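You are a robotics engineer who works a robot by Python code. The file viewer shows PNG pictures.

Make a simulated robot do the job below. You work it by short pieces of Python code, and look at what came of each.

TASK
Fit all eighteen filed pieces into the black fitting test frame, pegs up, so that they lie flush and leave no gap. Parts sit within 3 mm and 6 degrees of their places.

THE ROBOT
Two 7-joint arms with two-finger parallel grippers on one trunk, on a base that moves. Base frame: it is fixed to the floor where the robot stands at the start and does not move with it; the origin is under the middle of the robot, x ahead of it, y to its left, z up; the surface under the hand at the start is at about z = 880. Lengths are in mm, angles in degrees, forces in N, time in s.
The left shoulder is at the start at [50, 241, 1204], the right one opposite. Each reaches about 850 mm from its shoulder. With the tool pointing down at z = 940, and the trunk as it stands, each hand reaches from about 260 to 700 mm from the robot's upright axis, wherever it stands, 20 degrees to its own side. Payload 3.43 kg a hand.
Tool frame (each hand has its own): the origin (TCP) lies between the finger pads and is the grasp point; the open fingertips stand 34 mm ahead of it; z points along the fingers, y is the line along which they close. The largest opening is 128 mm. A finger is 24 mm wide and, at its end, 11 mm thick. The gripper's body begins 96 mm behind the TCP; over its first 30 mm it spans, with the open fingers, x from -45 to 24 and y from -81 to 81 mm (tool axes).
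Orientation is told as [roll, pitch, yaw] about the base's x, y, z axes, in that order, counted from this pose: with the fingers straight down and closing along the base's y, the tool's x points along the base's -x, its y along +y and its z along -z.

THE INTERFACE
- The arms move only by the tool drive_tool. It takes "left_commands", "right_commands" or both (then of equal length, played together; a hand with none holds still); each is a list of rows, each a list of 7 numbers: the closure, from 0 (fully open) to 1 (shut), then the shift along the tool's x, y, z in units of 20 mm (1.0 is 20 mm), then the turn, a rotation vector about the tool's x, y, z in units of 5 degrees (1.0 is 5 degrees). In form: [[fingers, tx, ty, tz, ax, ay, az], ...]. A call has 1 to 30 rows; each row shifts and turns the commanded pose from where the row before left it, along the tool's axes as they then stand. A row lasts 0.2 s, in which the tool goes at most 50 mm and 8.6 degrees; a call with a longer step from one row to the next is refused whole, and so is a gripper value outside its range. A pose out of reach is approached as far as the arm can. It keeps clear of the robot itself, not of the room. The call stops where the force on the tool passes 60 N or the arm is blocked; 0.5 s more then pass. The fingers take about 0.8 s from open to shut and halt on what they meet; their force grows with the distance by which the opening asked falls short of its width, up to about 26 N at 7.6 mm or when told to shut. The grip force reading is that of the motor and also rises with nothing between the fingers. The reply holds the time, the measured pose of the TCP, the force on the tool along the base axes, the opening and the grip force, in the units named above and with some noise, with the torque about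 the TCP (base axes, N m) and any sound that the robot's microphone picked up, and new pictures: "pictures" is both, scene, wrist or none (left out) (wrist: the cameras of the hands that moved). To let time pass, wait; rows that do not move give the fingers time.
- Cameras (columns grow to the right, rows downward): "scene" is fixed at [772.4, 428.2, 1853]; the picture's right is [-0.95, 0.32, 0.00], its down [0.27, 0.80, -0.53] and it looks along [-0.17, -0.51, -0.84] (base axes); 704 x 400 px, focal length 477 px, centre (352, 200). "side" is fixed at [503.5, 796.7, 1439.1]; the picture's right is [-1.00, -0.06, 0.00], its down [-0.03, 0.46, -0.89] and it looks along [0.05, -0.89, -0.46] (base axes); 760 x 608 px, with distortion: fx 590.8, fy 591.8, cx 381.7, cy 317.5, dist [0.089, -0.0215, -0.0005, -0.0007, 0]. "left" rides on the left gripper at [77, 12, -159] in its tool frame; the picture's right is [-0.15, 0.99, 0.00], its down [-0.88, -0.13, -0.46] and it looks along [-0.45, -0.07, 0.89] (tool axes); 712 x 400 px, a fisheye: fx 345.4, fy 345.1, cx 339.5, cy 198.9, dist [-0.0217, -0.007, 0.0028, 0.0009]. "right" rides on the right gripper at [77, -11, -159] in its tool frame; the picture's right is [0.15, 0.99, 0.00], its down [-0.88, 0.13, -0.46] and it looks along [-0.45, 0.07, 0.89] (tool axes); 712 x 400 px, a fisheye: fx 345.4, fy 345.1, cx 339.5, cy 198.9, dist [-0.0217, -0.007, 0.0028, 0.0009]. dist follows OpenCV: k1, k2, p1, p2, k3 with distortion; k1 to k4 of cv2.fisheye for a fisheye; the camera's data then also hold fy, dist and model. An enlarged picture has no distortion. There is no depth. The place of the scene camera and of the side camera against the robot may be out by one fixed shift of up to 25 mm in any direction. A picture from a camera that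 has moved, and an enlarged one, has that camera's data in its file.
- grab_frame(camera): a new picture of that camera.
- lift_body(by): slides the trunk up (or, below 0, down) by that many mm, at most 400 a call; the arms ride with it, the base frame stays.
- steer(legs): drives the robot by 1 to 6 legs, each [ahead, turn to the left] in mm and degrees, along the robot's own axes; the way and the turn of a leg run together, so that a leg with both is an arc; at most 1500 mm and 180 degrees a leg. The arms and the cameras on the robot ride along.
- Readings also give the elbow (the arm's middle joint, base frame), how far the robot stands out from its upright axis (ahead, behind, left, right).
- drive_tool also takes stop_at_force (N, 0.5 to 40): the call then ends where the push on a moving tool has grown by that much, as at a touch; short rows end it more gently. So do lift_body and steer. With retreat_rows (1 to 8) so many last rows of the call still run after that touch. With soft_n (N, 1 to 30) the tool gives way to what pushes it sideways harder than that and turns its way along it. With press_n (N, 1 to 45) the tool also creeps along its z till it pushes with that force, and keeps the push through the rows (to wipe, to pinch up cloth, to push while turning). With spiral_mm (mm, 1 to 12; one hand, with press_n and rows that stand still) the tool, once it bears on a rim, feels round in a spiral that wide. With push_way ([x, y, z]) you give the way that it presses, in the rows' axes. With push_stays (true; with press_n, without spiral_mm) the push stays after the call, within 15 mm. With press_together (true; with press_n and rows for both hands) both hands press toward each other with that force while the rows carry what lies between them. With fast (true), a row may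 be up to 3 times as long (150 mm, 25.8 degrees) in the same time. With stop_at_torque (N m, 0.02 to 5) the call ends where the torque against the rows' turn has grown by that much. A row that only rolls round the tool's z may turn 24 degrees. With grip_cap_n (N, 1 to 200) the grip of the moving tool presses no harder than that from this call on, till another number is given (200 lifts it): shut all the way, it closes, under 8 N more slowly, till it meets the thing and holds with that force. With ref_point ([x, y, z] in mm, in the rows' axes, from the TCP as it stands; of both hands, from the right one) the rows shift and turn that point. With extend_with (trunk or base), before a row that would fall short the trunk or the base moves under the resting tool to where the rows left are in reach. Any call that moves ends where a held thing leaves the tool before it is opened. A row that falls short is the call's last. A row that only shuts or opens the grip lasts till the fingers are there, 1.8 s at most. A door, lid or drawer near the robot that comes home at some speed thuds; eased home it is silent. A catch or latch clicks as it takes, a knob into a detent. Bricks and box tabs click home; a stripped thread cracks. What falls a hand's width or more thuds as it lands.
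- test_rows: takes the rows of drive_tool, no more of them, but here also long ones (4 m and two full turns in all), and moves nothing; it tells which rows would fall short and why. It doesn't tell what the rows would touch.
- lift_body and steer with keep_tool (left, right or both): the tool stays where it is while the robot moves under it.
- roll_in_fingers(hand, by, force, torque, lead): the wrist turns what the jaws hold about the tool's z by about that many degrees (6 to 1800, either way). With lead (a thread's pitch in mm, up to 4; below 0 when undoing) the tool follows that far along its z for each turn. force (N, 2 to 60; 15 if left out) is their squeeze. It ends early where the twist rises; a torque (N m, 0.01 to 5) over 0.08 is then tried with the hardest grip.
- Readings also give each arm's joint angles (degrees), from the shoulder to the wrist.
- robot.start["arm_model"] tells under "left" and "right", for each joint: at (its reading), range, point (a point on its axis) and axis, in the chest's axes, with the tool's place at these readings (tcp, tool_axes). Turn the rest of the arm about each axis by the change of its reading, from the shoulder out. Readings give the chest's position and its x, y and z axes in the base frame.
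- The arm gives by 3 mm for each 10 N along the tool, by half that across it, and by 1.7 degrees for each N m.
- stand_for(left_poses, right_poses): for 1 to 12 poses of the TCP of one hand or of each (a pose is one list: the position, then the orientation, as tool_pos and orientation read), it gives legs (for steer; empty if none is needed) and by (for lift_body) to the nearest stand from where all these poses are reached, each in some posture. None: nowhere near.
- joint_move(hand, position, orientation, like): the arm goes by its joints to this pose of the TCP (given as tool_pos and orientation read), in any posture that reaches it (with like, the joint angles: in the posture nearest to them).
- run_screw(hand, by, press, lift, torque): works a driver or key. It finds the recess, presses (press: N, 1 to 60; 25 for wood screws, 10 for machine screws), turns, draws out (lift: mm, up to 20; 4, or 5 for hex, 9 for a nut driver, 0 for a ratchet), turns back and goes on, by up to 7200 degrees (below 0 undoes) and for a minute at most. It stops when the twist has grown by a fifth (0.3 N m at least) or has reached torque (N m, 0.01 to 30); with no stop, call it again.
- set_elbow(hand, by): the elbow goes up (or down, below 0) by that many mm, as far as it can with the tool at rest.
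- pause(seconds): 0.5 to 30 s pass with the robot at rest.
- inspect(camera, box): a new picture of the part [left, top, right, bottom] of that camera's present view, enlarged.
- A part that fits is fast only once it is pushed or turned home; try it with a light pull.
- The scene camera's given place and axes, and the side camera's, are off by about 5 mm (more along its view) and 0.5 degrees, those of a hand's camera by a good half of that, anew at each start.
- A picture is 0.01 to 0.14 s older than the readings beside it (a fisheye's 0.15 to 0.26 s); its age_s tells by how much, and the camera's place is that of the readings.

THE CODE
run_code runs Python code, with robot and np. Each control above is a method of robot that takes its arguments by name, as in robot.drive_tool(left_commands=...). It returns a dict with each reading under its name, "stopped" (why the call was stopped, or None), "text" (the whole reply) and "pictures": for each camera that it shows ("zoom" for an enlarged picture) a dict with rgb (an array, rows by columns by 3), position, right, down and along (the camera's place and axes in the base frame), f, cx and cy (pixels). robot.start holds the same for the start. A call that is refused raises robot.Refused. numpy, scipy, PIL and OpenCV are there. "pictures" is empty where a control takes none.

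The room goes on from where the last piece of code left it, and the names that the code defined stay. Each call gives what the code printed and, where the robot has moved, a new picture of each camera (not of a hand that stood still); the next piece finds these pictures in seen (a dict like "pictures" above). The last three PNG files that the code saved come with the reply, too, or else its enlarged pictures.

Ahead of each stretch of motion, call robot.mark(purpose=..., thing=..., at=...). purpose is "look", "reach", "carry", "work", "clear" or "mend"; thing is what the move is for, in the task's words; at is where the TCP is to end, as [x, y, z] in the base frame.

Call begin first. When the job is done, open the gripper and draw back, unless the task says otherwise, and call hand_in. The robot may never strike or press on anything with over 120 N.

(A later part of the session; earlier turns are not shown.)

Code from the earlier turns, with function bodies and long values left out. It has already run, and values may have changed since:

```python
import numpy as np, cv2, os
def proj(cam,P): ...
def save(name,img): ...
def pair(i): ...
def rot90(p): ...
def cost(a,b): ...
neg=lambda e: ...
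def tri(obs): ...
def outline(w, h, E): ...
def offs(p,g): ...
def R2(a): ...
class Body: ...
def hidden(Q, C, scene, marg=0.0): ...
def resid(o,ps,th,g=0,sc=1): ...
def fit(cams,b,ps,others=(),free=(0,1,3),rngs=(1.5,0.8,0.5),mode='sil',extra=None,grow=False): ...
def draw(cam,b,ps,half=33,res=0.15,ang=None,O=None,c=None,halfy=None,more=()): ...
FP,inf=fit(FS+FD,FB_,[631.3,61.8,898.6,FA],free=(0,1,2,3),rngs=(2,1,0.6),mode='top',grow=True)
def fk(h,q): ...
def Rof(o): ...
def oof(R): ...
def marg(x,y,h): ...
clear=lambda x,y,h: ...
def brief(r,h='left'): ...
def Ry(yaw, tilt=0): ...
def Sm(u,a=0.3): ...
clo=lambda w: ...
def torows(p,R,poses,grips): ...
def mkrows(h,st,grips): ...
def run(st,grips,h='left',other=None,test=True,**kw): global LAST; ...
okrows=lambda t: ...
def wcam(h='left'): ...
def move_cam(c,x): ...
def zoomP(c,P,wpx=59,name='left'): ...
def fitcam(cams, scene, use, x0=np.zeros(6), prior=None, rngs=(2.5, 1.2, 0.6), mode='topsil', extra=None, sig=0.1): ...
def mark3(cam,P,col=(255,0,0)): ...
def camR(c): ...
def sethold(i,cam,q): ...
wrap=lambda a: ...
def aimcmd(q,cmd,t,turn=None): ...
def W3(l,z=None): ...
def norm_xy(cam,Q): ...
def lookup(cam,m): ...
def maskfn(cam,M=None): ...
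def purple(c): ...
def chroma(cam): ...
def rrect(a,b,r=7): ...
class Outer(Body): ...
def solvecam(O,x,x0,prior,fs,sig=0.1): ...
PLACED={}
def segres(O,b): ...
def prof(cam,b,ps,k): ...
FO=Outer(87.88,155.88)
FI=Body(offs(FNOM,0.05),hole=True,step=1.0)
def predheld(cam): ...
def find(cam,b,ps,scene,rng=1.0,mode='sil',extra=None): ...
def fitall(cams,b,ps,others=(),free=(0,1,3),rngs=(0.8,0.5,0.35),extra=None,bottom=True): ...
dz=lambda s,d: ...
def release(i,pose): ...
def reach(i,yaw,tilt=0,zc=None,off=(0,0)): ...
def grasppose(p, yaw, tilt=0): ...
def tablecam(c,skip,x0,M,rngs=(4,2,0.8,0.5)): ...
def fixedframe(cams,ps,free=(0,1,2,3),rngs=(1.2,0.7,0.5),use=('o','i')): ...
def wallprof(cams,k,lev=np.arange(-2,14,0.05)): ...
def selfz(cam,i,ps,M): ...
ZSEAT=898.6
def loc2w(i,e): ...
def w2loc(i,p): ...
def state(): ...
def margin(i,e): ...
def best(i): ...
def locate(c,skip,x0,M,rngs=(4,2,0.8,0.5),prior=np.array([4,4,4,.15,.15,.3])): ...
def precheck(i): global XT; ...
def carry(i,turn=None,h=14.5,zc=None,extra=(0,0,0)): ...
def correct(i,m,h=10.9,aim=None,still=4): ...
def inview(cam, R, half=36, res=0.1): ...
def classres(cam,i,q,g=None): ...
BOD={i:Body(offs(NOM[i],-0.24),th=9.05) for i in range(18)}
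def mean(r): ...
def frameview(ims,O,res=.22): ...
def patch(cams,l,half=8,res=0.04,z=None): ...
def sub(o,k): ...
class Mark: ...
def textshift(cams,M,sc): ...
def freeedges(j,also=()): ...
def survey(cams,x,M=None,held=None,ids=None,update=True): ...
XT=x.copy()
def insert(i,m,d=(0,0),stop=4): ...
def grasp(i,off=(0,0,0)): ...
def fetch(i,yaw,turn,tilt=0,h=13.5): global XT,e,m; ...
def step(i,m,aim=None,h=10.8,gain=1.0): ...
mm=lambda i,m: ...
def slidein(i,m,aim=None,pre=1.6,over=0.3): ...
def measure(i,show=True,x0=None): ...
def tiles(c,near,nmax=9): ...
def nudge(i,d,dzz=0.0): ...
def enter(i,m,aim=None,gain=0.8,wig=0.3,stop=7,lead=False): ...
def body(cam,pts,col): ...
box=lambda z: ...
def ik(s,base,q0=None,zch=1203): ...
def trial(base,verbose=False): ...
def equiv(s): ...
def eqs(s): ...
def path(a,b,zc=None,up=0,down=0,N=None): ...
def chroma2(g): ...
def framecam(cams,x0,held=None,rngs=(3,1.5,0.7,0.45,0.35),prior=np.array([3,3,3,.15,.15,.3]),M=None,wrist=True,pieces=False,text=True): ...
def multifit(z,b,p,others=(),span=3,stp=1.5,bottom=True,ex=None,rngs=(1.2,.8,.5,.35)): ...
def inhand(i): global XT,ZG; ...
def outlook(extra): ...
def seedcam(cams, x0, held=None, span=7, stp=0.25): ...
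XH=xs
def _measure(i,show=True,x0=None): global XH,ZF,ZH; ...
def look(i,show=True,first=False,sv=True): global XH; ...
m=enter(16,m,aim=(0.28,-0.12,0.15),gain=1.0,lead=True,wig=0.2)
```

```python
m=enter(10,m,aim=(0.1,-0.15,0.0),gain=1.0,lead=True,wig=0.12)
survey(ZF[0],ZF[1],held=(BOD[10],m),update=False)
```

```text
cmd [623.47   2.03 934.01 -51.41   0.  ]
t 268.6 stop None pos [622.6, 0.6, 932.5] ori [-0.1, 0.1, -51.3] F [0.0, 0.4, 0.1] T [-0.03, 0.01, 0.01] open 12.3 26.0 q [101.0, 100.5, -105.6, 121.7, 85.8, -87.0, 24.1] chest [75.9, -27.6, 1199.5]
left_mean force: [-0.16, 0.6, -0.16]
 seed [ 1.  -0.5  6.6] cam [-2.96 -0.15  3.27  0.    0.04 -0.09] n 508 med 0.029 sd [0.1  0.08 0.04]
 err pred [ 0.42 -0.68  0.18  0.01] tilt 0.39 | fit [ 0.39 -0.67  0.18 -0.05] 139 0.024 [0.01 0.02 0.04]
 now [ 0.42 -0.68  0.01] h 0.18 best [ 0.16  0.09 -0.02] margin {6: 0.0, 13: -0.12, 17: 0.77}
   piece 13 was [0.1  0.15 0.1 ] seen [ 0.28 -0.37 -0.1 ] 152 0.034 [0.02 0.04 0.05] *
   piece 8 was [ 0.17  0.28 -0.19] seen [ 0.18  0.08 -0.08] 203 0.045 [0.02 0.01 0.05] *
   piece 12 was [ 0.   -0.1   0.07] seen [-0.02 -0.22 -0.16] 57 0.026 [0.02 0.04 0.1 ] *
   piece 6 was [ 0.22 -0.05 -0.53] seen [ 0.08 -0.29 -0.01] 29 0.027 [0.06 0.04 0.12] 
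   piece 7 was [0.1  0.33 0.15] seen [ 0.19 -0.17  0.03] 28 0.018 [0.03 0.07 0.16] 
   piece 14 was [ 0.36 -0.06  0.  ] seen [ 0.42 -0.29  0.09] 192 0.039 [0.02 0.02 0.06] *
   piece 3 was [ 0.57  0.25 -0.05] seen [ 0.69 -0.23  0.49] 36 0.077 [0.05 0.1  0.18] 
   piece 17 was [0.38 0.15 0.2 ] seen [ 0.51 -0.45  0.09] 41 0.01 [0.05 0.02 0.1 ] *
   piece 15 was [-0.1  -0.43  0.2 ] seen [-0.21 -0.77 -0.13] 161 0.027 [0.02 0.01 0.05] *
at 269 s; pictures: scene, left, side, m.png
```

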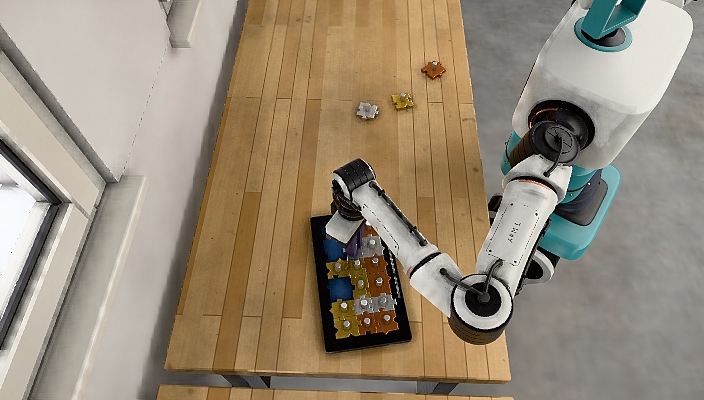

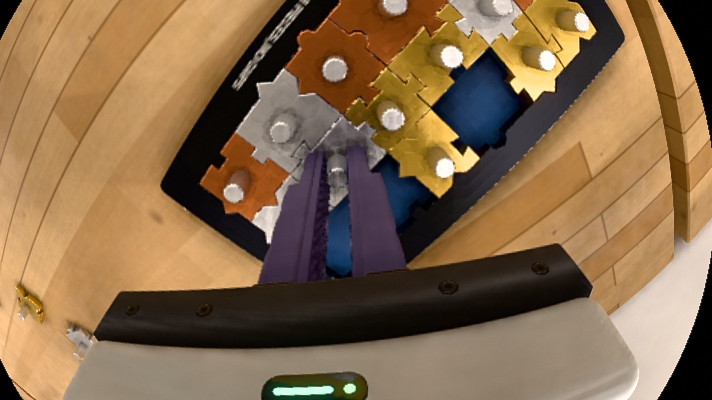

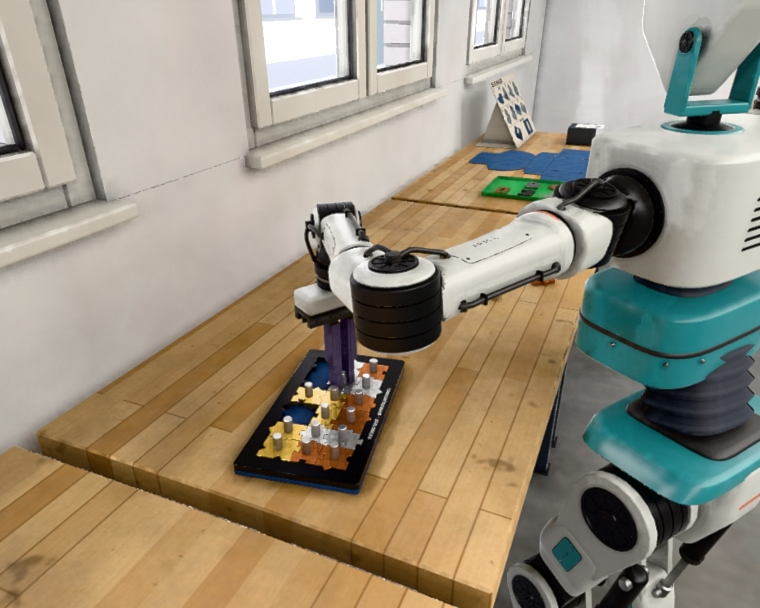

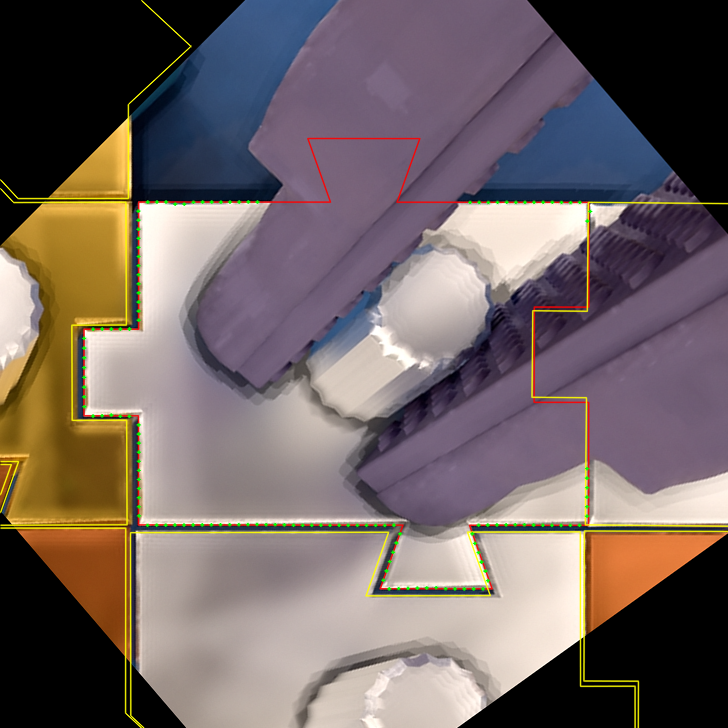

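```python
for e_ in((0.42,-0.68,0),(0.4,-0.45,0),(0.1,0,0)): print(e_,{k:(v[0],[float(u) for u in v[1]]) for k,v in outlook({10:loc2w(10,e_)}).items()})
print(segres(ZF[2]['O'],FO)); print(segres(ZF[2]['O'],FI))
cams=[move_cam(z_,ZF[1]) for z_ in ZF[0]]
save('a.png',frameview(cams,ZF[2]['O']))
```

```text
(0.42, -0.68, 0) {2: (0.35, [-0.12, -0.06]), 4: (0.34, [0.01, -0.07]), 5: (0.34, [-0.09, 0.12])}
(0.4, -0.45, 0) {2: (0.35, [-0.12, -0.06]), 4: (0.37, [0.0, -0.03]), 5: (0.35, [-0.09, 0.13])}
(0.1, 0, 0) {2: (0.35, [-0.12, -0.06]), 4: (0.39, [-0.11, -0.02]), 5: (0.35, [-0.09, 0.13])}
{0: -0.02, 4: 0.01, 6: -0.01}
{43: -0.09, 45: -0.12, 46: -0.31, 47: -0.1, 50: -0.07, 51: -0.37, 52: -0.16, 53: -0.06, 54: -0.04, 55: 0.04, 56: -0.05}
at 269 s; pictures: a.png
```

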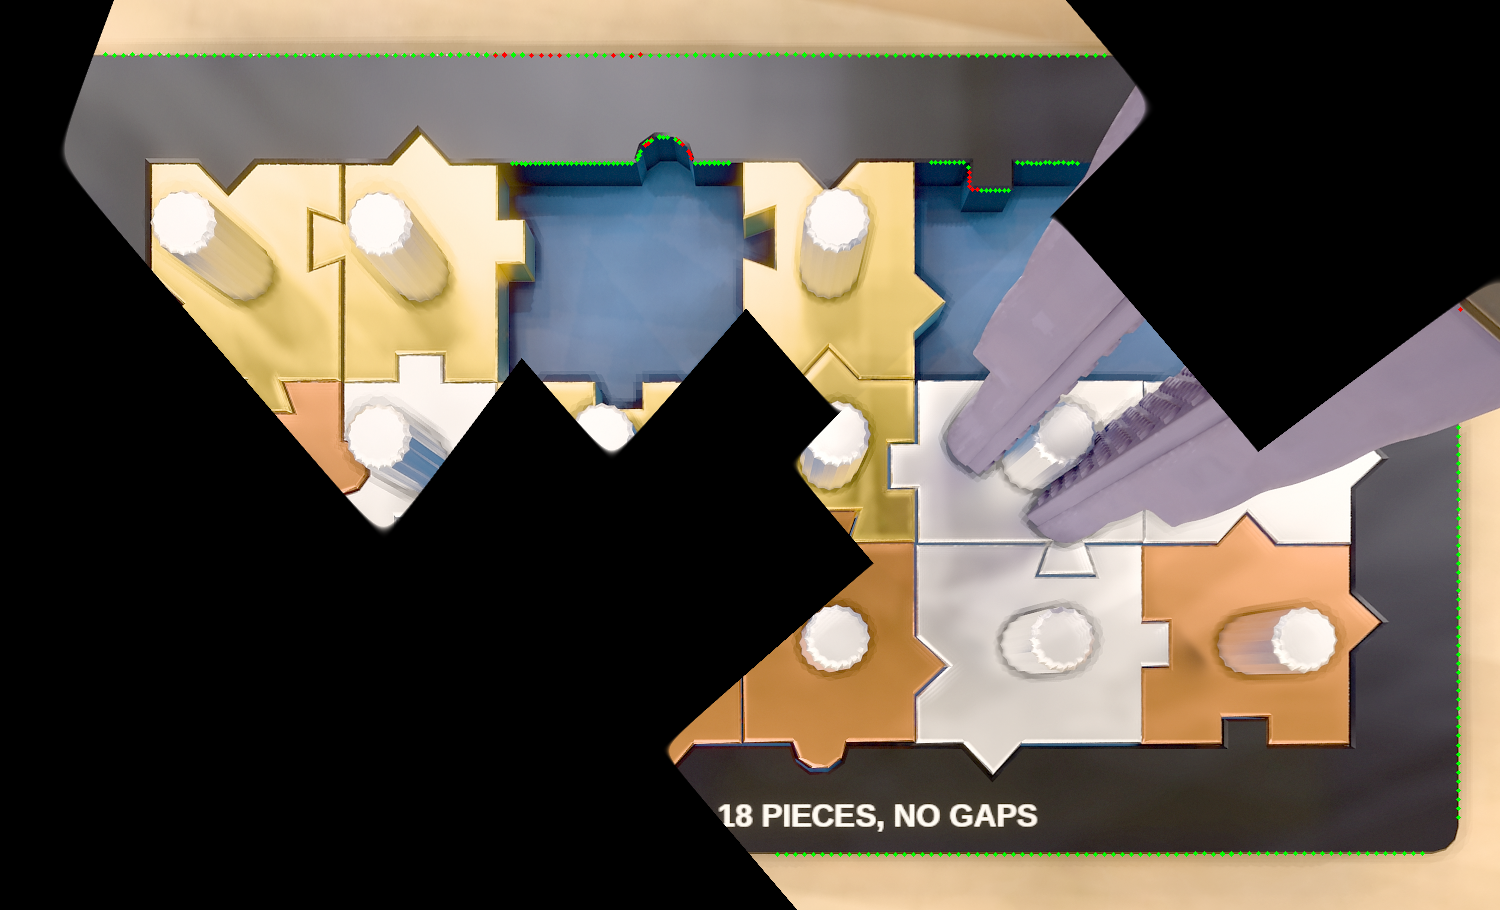

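```python
r=release(10,loc2w(10,(0.4,-0.5,0)))
for j,e_ in {15:(-0.15,-0.55,0.0),7:(0.14,0.2,0.12),17:(0.42,-0.05,0.15),14:(0.38,-0.12,0.05),13:(0.15,0.0,0.05)}.items(): PLACED[j]=loc2w(j,e_)
fetch(2,-60,58)
print(segres(ZF[2]['O'],FO)); print(segres(ZF[2]['O'],FI))
```

```text
cmd [623.47   2.03 966.01 -51.41   0.  ]
t 270.3 stop None pos [622.6, 1.4, 963.7] ori [-0.1, 0.0, -51.3] F [0.9, 0.2, 0.1] T [0.0, -0.04, 0.04] open 20.1 0.0 q [102.7, 100.7, -100.8, 122.0, 89.0, -92.6, 24.0] chest [75.9, -27.6, 1199.5]
cmd [ 214.82 -470.27  957.    -60.      0.  ]
t 275.1 stop None pos [213.6, -470.7, 956.3] ori [-0.1, 0.0, -59.9] F [-0.6, -0.1, 0.0] T [0.01, 0.0, -0.01] open 30.5 0.1 q [94.6, -17.0, -98.7, 58.4, 99.1, -83.7, 68.3] chest [76.0, -29.0, 1201.0]
 pre: score 108 n 129 med 0.06 shift [-1.4  -1.12  0.    0.17] tcp-cmd [-4.67 -1.02  1.8 ]
cmd [ 219.49 -469.25  925.7   -60.      0.  ]
t 277.2 stop None pos [217.5, -470.5, 924.2] ori [-0.1, 0.0, -59.9] F [-0.5, 0.3, -0.6] T [-0.03, 0.03, 0.01] open 12.1 25.8 q [91.2, -16.7, -100.5, 58.2, 96.8, -81.4, 68.0] chest [76.0, -28.9, 1201.0]
 cam [-0.86  0.98  1.59 -0.02  0.06 -0.09] [4, 5] 0 n 394 med 0.034 sd [0.03 0.09 0.13] score 179
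 in hand [ 0.43 -0.02 -0.36  0.01] n 206 med 0.028 [0.02 0.03 0.09 0.03] | top only [ 0.45 -0.06 -0.4   0.  ] 0.034 0.1
 used dz -0.25 tool coords [ 0.77 -0.2  37.44]
cmd [679.61  84.28 947.45  -1.84   0.  ]
t 283.1 stop None pos [679.3, 84.5, 946.5] ori [-0.2, 0.4, -1.9] F [0.4, -0.4, -2.5] T [0.01, 0.0, -0.02] open 12.1 26.0 q [105.4, 109.9, -103.8, 110.4, 85.7, -92.5, 52.8] chest [75.5, -28.2, 1197.4]
 seed [2.   1.25 4.23] cam [-3.57  1.57  3.35 -0.28  0.04  0.08] n 737 med 0.038 sd [0.06 0.08 0.02]
 err pred [ 0.24 -0.2  12.77  0.1 ] tilt 0.37 | fit [ 0.37 -0.24 12.77  0.15] 151 0.097 [0.03 0.02 0.06]
   piece 8 was [ 0.17  0.28 -0.19] seen [-0.04  0.13 -0.03] 23 0.028 [0.15 0.05 0.29] 
   piece 12 was [ 0.   -0.1   0.07] seen [-0.18 -0.11 -0.11] 226 0.036 [0.01 0.02 0.04] *
   piece 6 was [ 0.22 -0.05 -0.53] seen [ 0.19 -0.28 -0.24] 160 0.042 [0.02 0.02 0.06] *
   piece 7 was [0.14 0.2  0.12] seen [ 0.04 -0.12  0.13] 136 0.062 [0.02 0.05 0.05] *
   piece 14 was [ 0.38 -0.12  0.05] seen [ 0.38 -0.07  0.07] 252 0.031 [0.02 0.01 0.04] *
   piece 0 was [ 0.29  0.06 -0.27] seen [ 0.15 -0.13  0.13] 66 0.024 [0.04 0.02 0.1 ] *
   piece 1 was [ 0.01 -0.41 -0.11] seen [-0.1  -0.25  0.31] 93 0.059 [0.03 0.02 0.07] *
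   piece 15 was [-0.15 -0.55  0.  ] seen [-0.36 -0.44 -0.12] 74 0.05 [0.02 0.04 0.07] *
   piece 10 was [ 0.4 -0.5  0. ] seen [ 0.44 -0.3  -0.05] 59 0.022 [0.02 0.05 0.07] *
 now [ 0.29 -0.22  0.12] h 12.77 best [-0.15 -0.16  0.09] margin {-1: 0.05, 7: 0.3, 14: 0.67, 15: 0.4}
{0: -0.08, 2: -0.0, 6: 0.01}
{33: -0.04, 34: 0.01, 35: -0.07, 36: 0.01, 37: -0.04, 40: -0.08, 41: 0.03, 42: 0.01, 43: -0.06, 45: -0.1, 46: 0.03, 47: -0.08}
at 283 s; pictures: scene, left, side, p.png, g.png, m.png
```

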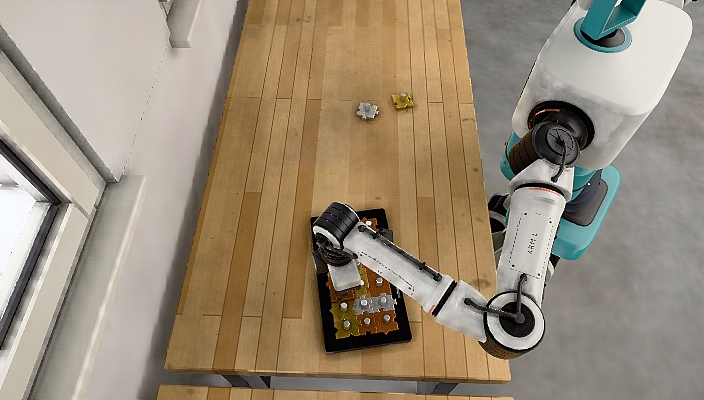

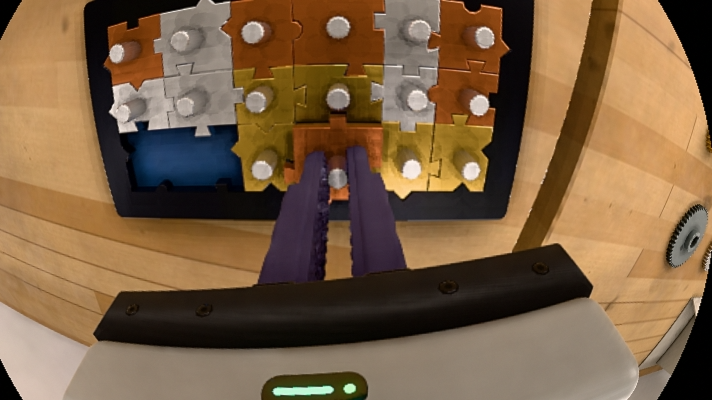

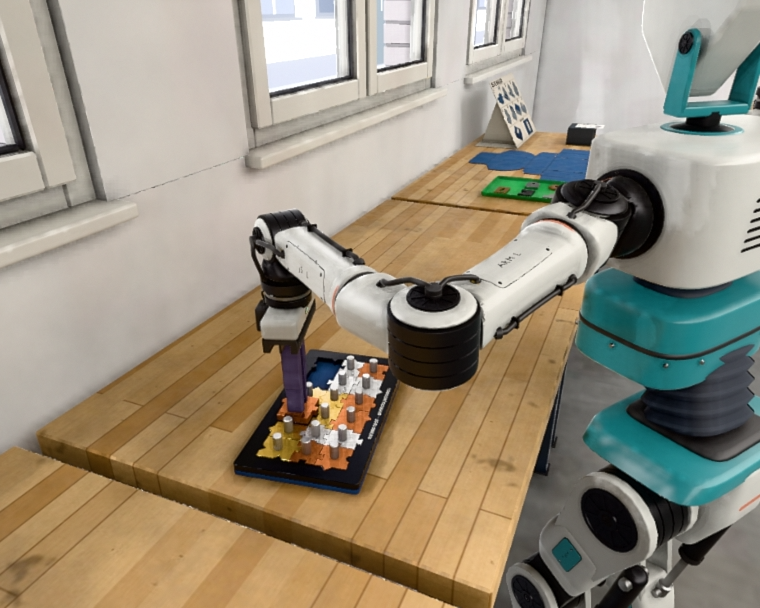

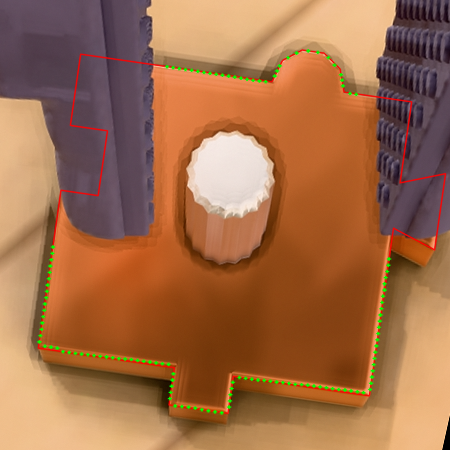

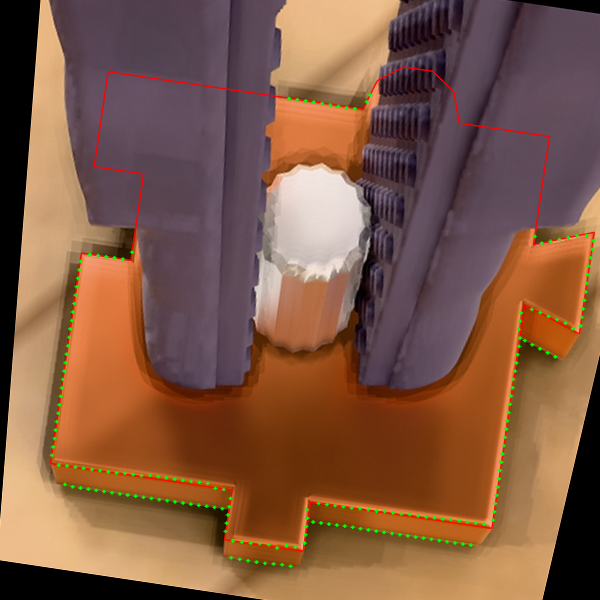

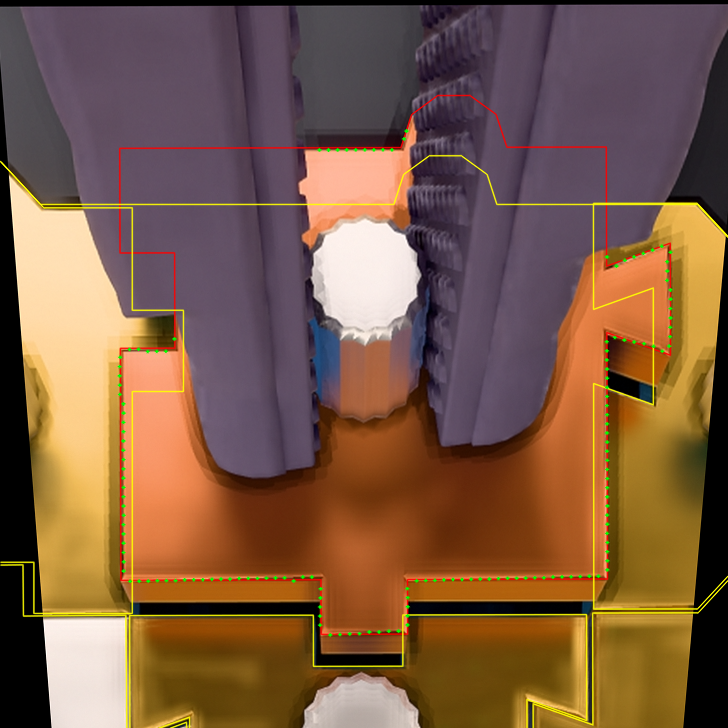

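```python
m=enter(2,m,aim=(-0.22,-0.2,0.08),gain=1.0,lead=True,wig=0.2)
```

```text
cmd [679.11  84.38 934.32  -1.88   0.  ]
t 286.5 stop None pos [678.2, 83.8, 933.7] ori [-0.2, 0.2, -2.0] F [-0.4, 0.1, -1.1] T [-0.01, -0.02, -0.01] open 12.1 25.9 q [104.5, 110.0, -105.4, 110.4, 85.1, -90.0, 52.8] chest [75.3, -28.2, 1197.4]
left_mean force: [-0.29, -0.49, -1.33]
 seed [0.   1.   4.64] cam [-3.1   0.4   2.31 -0.2   0.01 -0.04] n 813 med 0.029 sd [0.05 0.07 0.02]
 err pred [-0.63  0.11  0.47  0.07] tilt 0.31 | fit [-0.86  0.    0.47 -0.04] 143 0.051 [0.02 0.03 0.06]
 now [-0.63  0.11  0.07] h 0.47 best [-0.15 -0.16  0.09] margin {-1: 0.46, 7: 0.0, 14: -0.18, 15: 0.11}
at 287 s; pictures: scene, left, side, m.png
```

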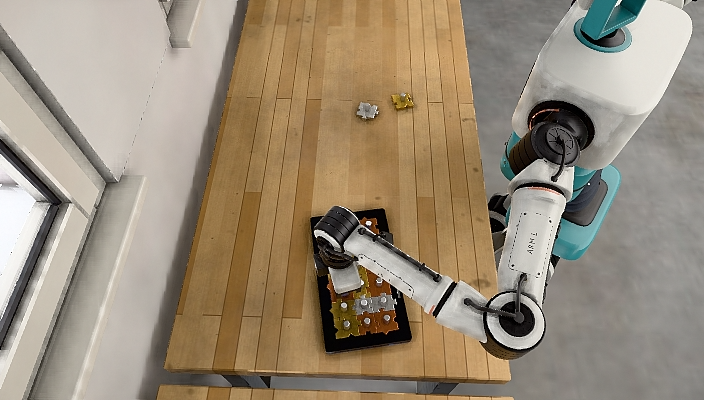

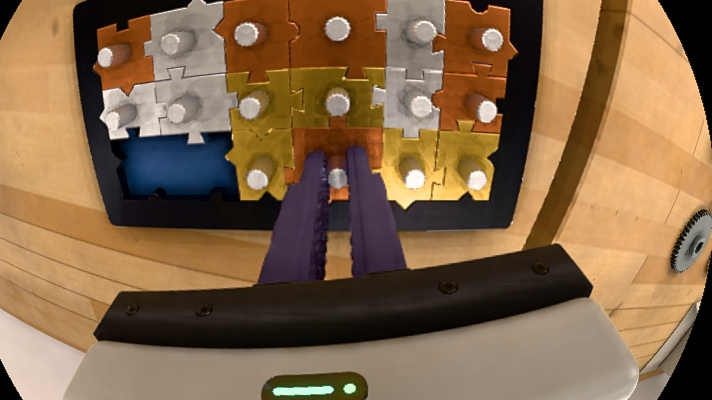

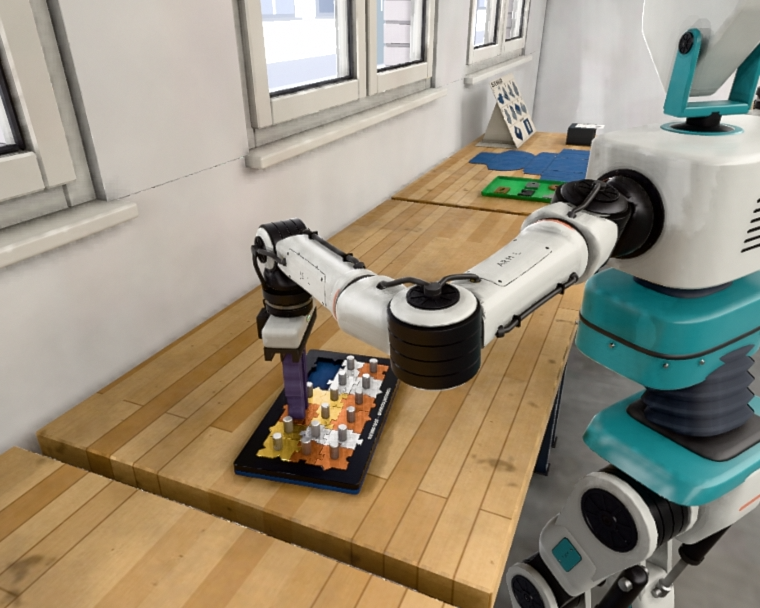

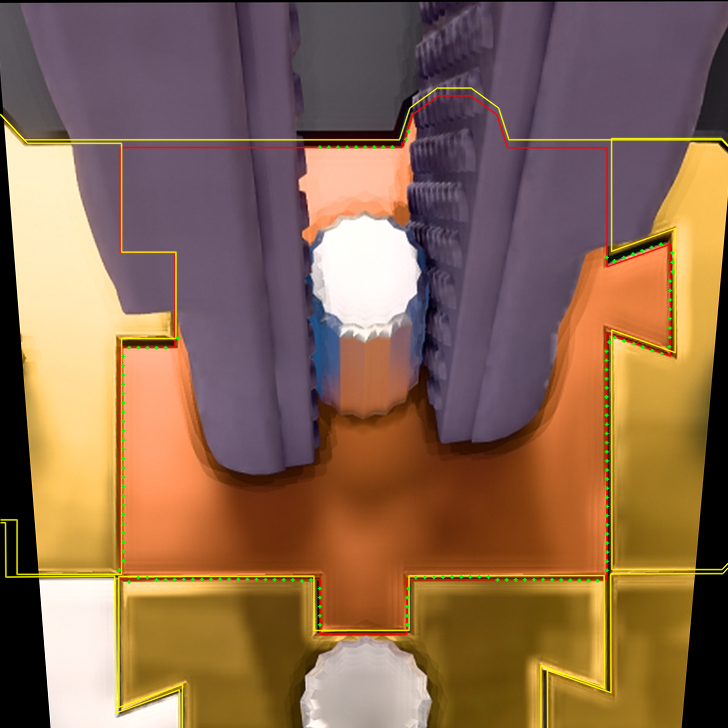

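```python
r=release(2,loc2w(2,(-0.6,0.0,0.0)))
fetch(4,-20,-6)
print(segres(ZF[2]['O'],FO)); print(segres(ZF[2]['O'],FI))
```

```text
cmd [679.11  84.38 966.32  -1.88   0.  ]
t 287.9 stop None pos [677.8, 83.2, 964.9] ori [-0.3, 0.1, -2.0] F [0.2, -0.5, -0.5] T [0.01, -0.03, 0.01] open 20.4 0.1 q [105.1, 110.0, -99.9, 110.9, 87.0, -95.7, 53.0] chest [75.1, -28.2, 1197.4]
cmd [ 345.2  -386.29  957.    -20.      0.  ]
t 292.5 stop None pos [342.1, -387.7, 956.5] ori [-0.1, -0.3, -20.0] F [-0.6, 0.0, -0.5] T [-0.03, -0.02, 0.01] open 30.5 0.1 q [96.2, 12.0, -99.3, 89.0, 95.9, -82.2, 109.9] chest [76.0, -28.4, 1200.2]
 pre: score 137 n 165 med 0.046 shift [ 0.78  0.17  0.   -0.03] tcp-cmd [-5.85 -1.89  1.6 ]
cmd [ 351.05 -384.4   925.7   -20.      0.  ]
t 294.6 stop None pos [350.1, -384.7, 924.7] ori [-0.1, -0.3, -20.0] F [-0.1, 0.3, -0.3] T [0.0, 0.01, 0.01] open 12.2 25.6 q [93.1, 12.8, -101.1, 89.1, 93.0, -79.7, 109.6] chest [76.0, -28.4, 1200.2]
 cam [-2.99 -1.63  3.   -0.05  0.    0.  ] [] 0 n 0 med 0 sd [9. 9. 9.] score 157
 in hand [-0.31  0.26  1.37  0.13] n 203 med 0.018 [0.03 0.02 0.1  0.04] | top only [-0.31  0.31  1.45  0.2 ] 0.052 0.16
 used dz 1.31 tool coords [ 0.54  0.24 37.69]
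cmd [665.35  -4.35 945.89 -25.7    0.  ]
t 299.1 stop None pos [664.5, -6.1, 944.7] ori [-0.2, 0.1, -25.8] F [0.3, -0.3, -2.9] T [-0.01, 0.01, -0.01] open 12.2 25.9 q [95.3, 96.2, -98.6, 112.0, 88.4, -87.0, 43.8] chest [75.2, -27.4, 1200.3]
 seed [-0.25 -2.    7.86] cam [-1.85  0.72  3.26 -0.12  0.09 -0.05] n 486 med 0.036 sd [0.16 0.11 0.04]
 err pred [ 0.84  0.41 11.46 -0.14] tilt 0.36 | fit [ 0.98  0.49 11.46  0.28] 147 0.117 [0.03 0.03 0.09]
 (fit and hold differ by 0.42)
   piece 13 was [ 0.15 -0.    0.05] seen [0.2  0.34 0.74] 30 0.009 [0.03 0.15 0.17] 
   piece 8 was [ 0.17  0.28 -0.19] seen [ 0.22  0.07 -0.01] 284 0.06 [0.02 0.02 0.05] *
   piece 12 was [ 0.   -0.1   0.07] seen [-0.01  0.25 -0.09] 69 0.029 [0.02 0.03 0.07] *
   piece 6 was [ 0.22 -0.05 -0.53] seen [ 0.38 -0.3  -0.27] 253 0.037 [0.01 0.02 0.04] *
   piece 14 was [ 0.38 -0.12  0.05] seen [0.08 0.3  0.35] 128 0.032 [0.02 0.03 0.05] *
   piece 15 was [-0.15 -0.55  0.  ] seen [-0.17 -0.29  0.22] 55 0.036 [0.03 0.08 0.12] 
   piece 10 was [ 0.4 -0.5  0. ] seen [ 0.23 -0.54  0.1 ] 118 0.023 [0.02 0.09 0.06] 
   piece 2 was [-0.6  0.   0. ] seen [-0.48  0.33  0.17] 100 0.037 [0.02 0.05 0.05] *
 now [0.98 0.49 0.28] h 11.46 best [ 0.01 -0.05  0.08] margin {-1: -0.71, 10: -0.26, 14: 0.04}
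{0: -0.01, 4: 0.02, 6: -0.03}
{33: -0.11, 34: -0.21, 35: -0.01, 36: -0.11, 37: -0.33}
at 299 s; pictures: scene, left, side, p.png, g.png, m.png
```

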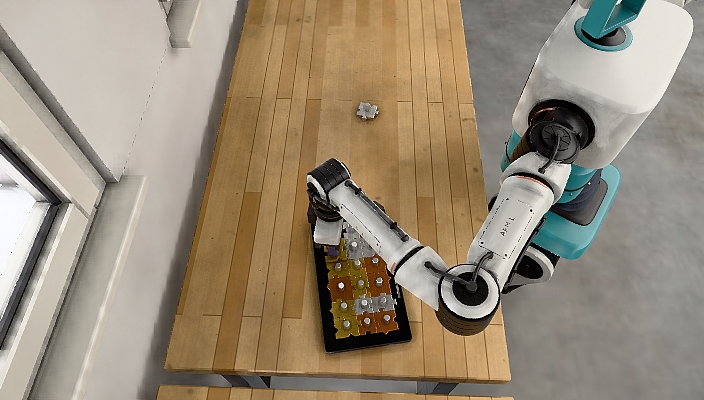

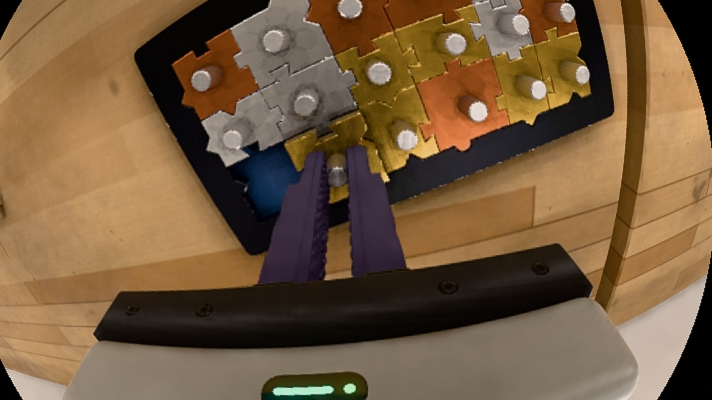

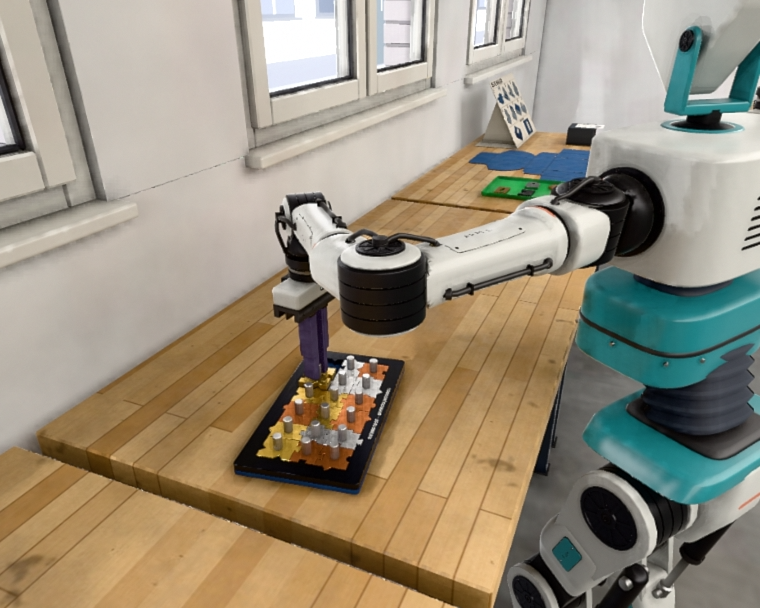

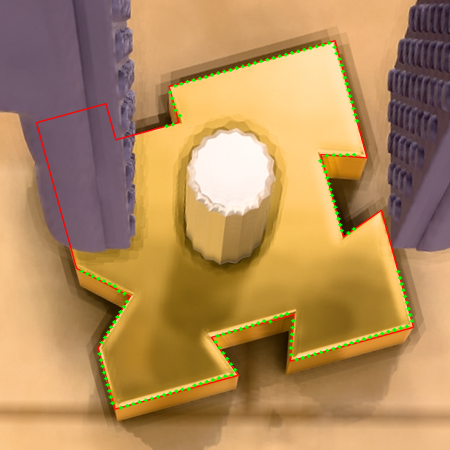

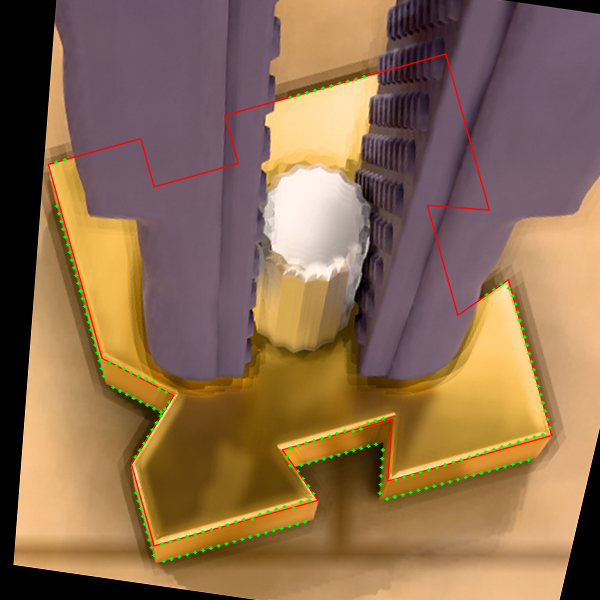

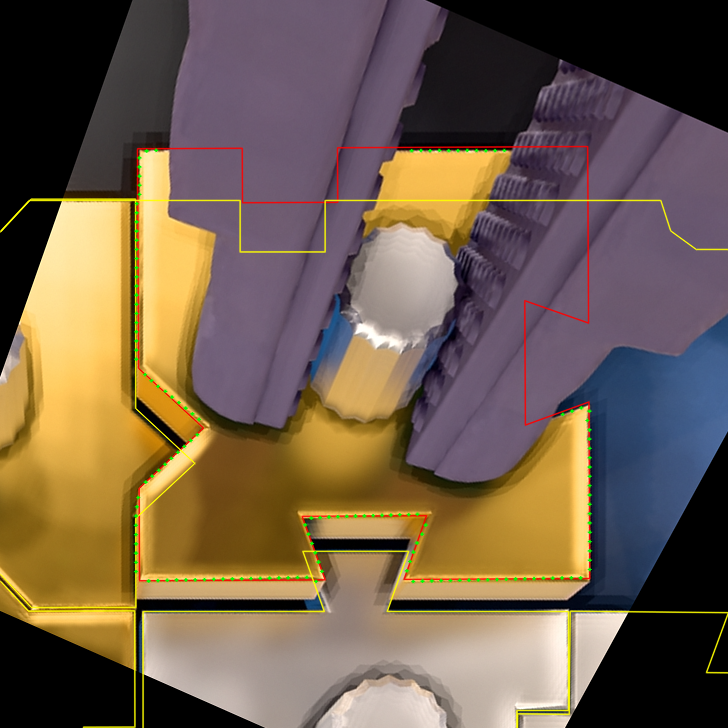

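```python
qp,_=predheld(ZH)
oth=[(FI,FP)]+[(BOD[j],p) for j,p in PLACED.items() if np.linalg.norm(p[:2]-qp[:2])<75]
for rn in((.5,.35),(.3,.25)):
    for bt in(True,False):
        q,i2=fitall([ZH],BOD[4],qp,oth,rngs=rn,extra=maskfn,bottom=bt); print(rn,bt,w2loc(4,q).round(2),i2['n'],round(i2['med'],3))
print(w2loc(4,qp).round(2))
save('a.png',draw(ZH,BOD[4],qp,32,0.06,ang=FP[3],more=[]))
```

```text
(0.5, 0.35) True [ 0.77  0.38 -0.11] 204 0.023
(0.5, 0.35) False [0.97 0.42 0.11] 147 0.113
(0.3, 0.25) True [ 0.77  0.38 -0.11] 204 0.018
(0.3, 0.25) False [ 0.82  0.39 -0.08] 145 0.062
[ 0.84  0.41 -0.14]
at 299 s; pictures: a.png
```

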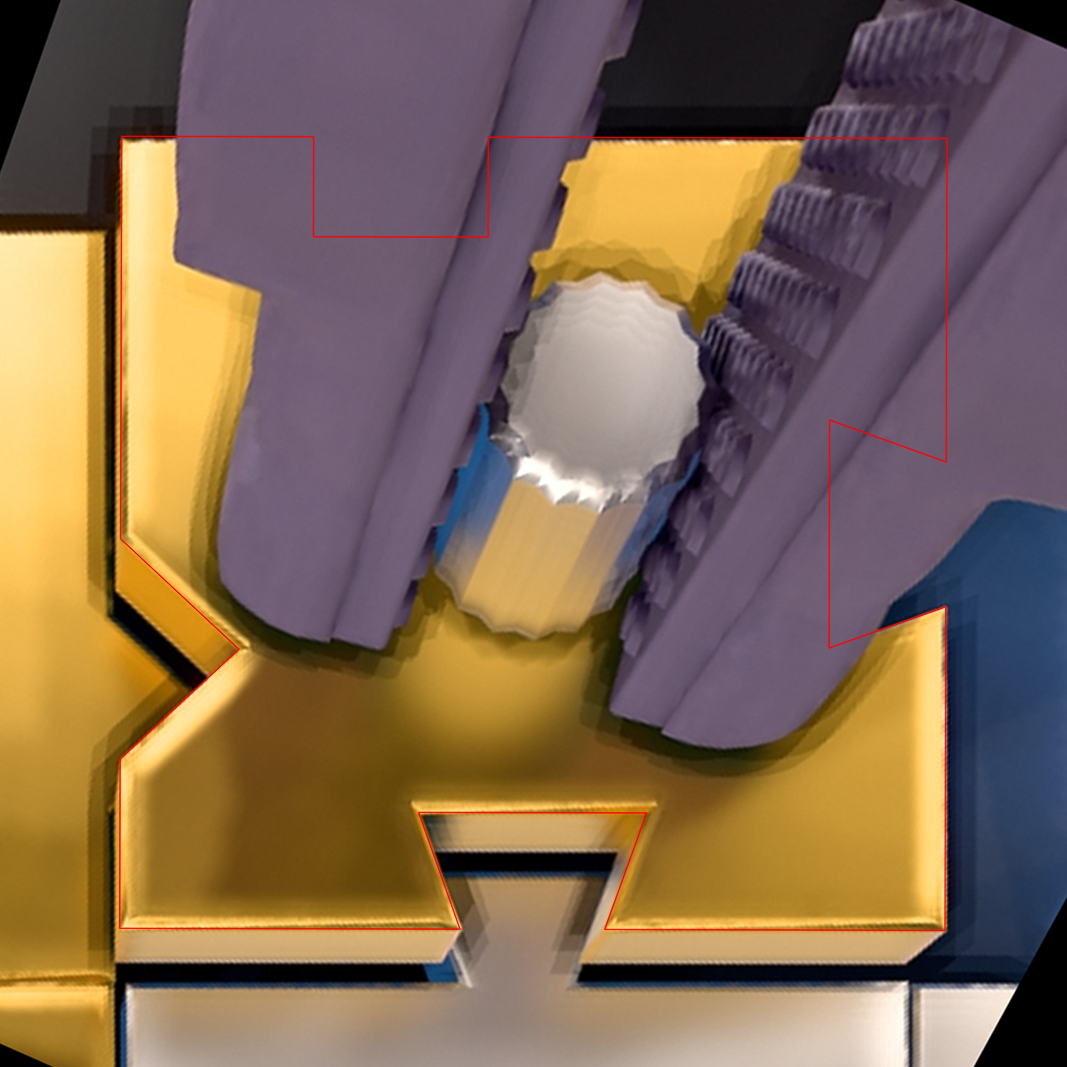

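```python
for j,e_ in {14:(0.1,0.2,0.3),10:(0.28,-0.5,0.05),6:(0.33,-0.27,-0.27),2:(-0.5,0.2,0.1)}.items(): PLACED[j]=loc2w(j,e_)
def look(i,show=True,first=False,sv=True):
    global XH
    if first: XH=XT.copy()
    qp,q=measure(i,show)
    if qp[2]-ZSEAT>6:
        oth=[(FI,FP)]+[(BOD[j],p) for j,p in PLACED.items() if np.linalg.norm(p[:2]-qp[:2])<75]
        q,i2=fitall([ZH],BOD[i],qp,oth,rngs=(.6,.4,.3),extra=maskfn,bottom=True); print(' with bottom edges',w2loc(i,q).round(2),i2['n'],round(i2['med'],3))
    df=np.abs(q-qp)[[0,1,3]].max()
    m=qp.copy() if qp[2]-ZSEAT<6 else (0.4*qp+0.6*q if df<0.4 else q)
    if df>=0.4: print(' (fit and hold differ by %.2f)'%df)
    if first and sv:
        near=[j for j in PLACED if np.linalg.norm(PLACED[j][:2]-m[:2])<75]; c=wcam()
        ex=[zoomP(c,PLACED[j][:3],50) for j in near if 20<proj(c,PLACED[j][:3])[1]<250]
        survey(ZF[0]+ex,ZF[1],held=(BOD[i],m),update=False)
    e=w2loc(i,m); print(' now',e.round(2),'h',round(m[2]-ZSEAT,2),'best',best(i).round(2),'margin',margin(i,e)); return m
m=loc2w(4,(0.8,0.39,-0.12)); m[2]=qp[2]
print(best(4))
m=step(4,m,aim=(-0.03,-0.02,0.02),h=10.8)
```

```text
[-0.05822372 -0.04315905  0.11609146]
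cmd [664.46  -4.59 945.24 -25.56   0.  ]
t 300.8 stop None pos [663.8, -5.0, 945.0] ori [-0.2, 0.1, -25.8] F [-0.5, 0.2, -2.6] T [0.01, 0.01, -0.01] open 12.2 25.9 q [95.2, 96.2, -98.6, 112.2, 88.4, -86.9, 44.0] chest [75.2, -27.4, 1200.3]
 seed [ 0.5  -0.25  7.62] cam [-1.84  0.9   3.4  -0.11  0.18 -0.04] n 482 med 0.036 sd [0.16 0.12 0.04]
 err pred [ 0.07 -0.   10.63 -0.2 ] tilt 0.51 | fit [ 0.26  0.09 10.63  0.34] 147 0.099 [0.03 0.03 0.07]
 with bottom edges [ 0.03 -0.07 -0.13] 210 0.023
 now [ 0.05 -0.04 -0.16] h 10.63 best [-0.06 -0.04  0.12] margin {-1: 0.29, 10: 0.41, 14: 0.82}
 asked [-0.83 -0.41  0.14] got [-0.75 -0.43 -0.04]
at 301 s; pictures: scene, side, m.png
```

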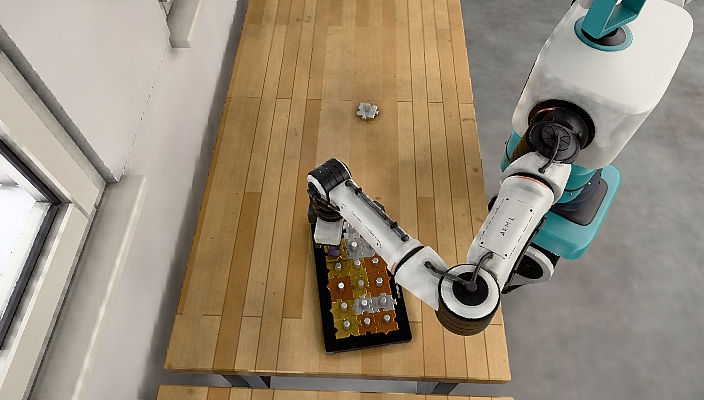

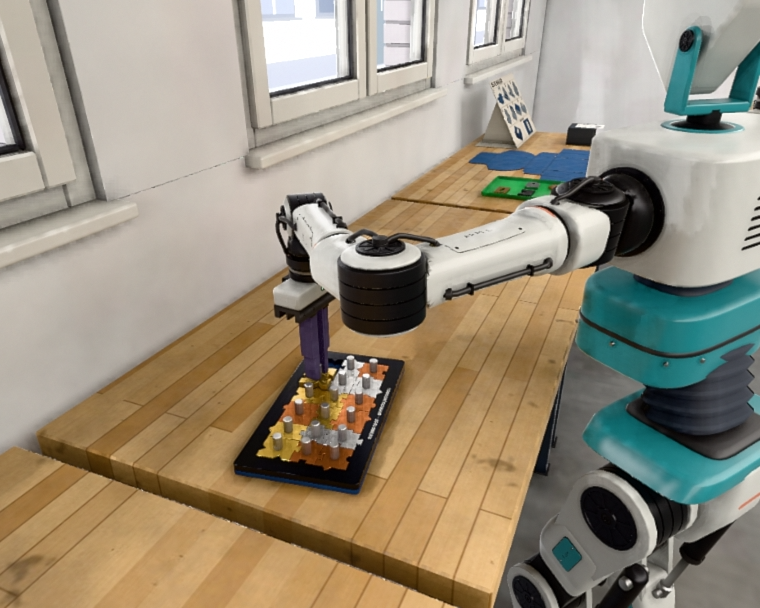

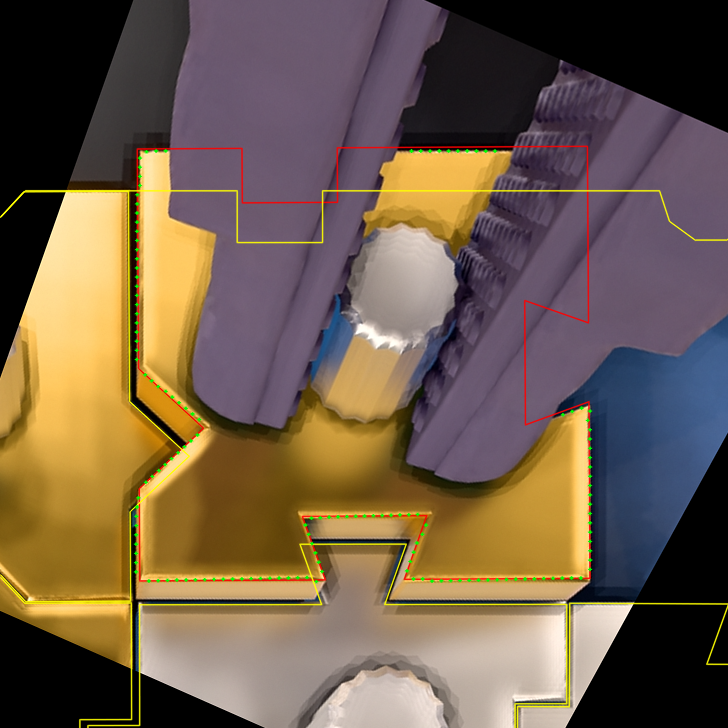

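```python
r=insert(4,m,d=(-0.08,0),stop=5); m=look(4)
```

```text
cmd [664.38  -4.58 934.26 -25.56   0.  ]
t 303.2 stop None pos [662.8, -5.7, 933.3] ori [-0.2, 0.1, -25.9] F [0.5, -0.2, -0.6] T [0.03, -0.04, 0.02] open 12.2 25.5 q [94.0, 96.1, -99.5, 112.1, 87.7, -85.0, 44.1] chest [75.0, -27.4, 1200.3]
left_mean force: [-0.32, 0.09, -0.31]
 seed [ 0.5  -1.5   5.59] cam [-2.03  1.77  2.13 -0.09  0.1  -0.03] n 460 med 0.034 sd [0.08 0.07 0.02]
 err pred [-0.43 -0.18  0.43 -0.18] tilt 0.41 | fit [-0.4  -0.22  0.43 -0.1 ] 146 0.022 [0.02 0.02 0.04]
 now [-0.43 -0.18 -0.18] h 0.43 best [-0.06 -0.04  0.12] margin {-1: 0.14, 10: -0.01, 14: 0.57}
at 303 s; pictures: scene, left, side, m.png
```

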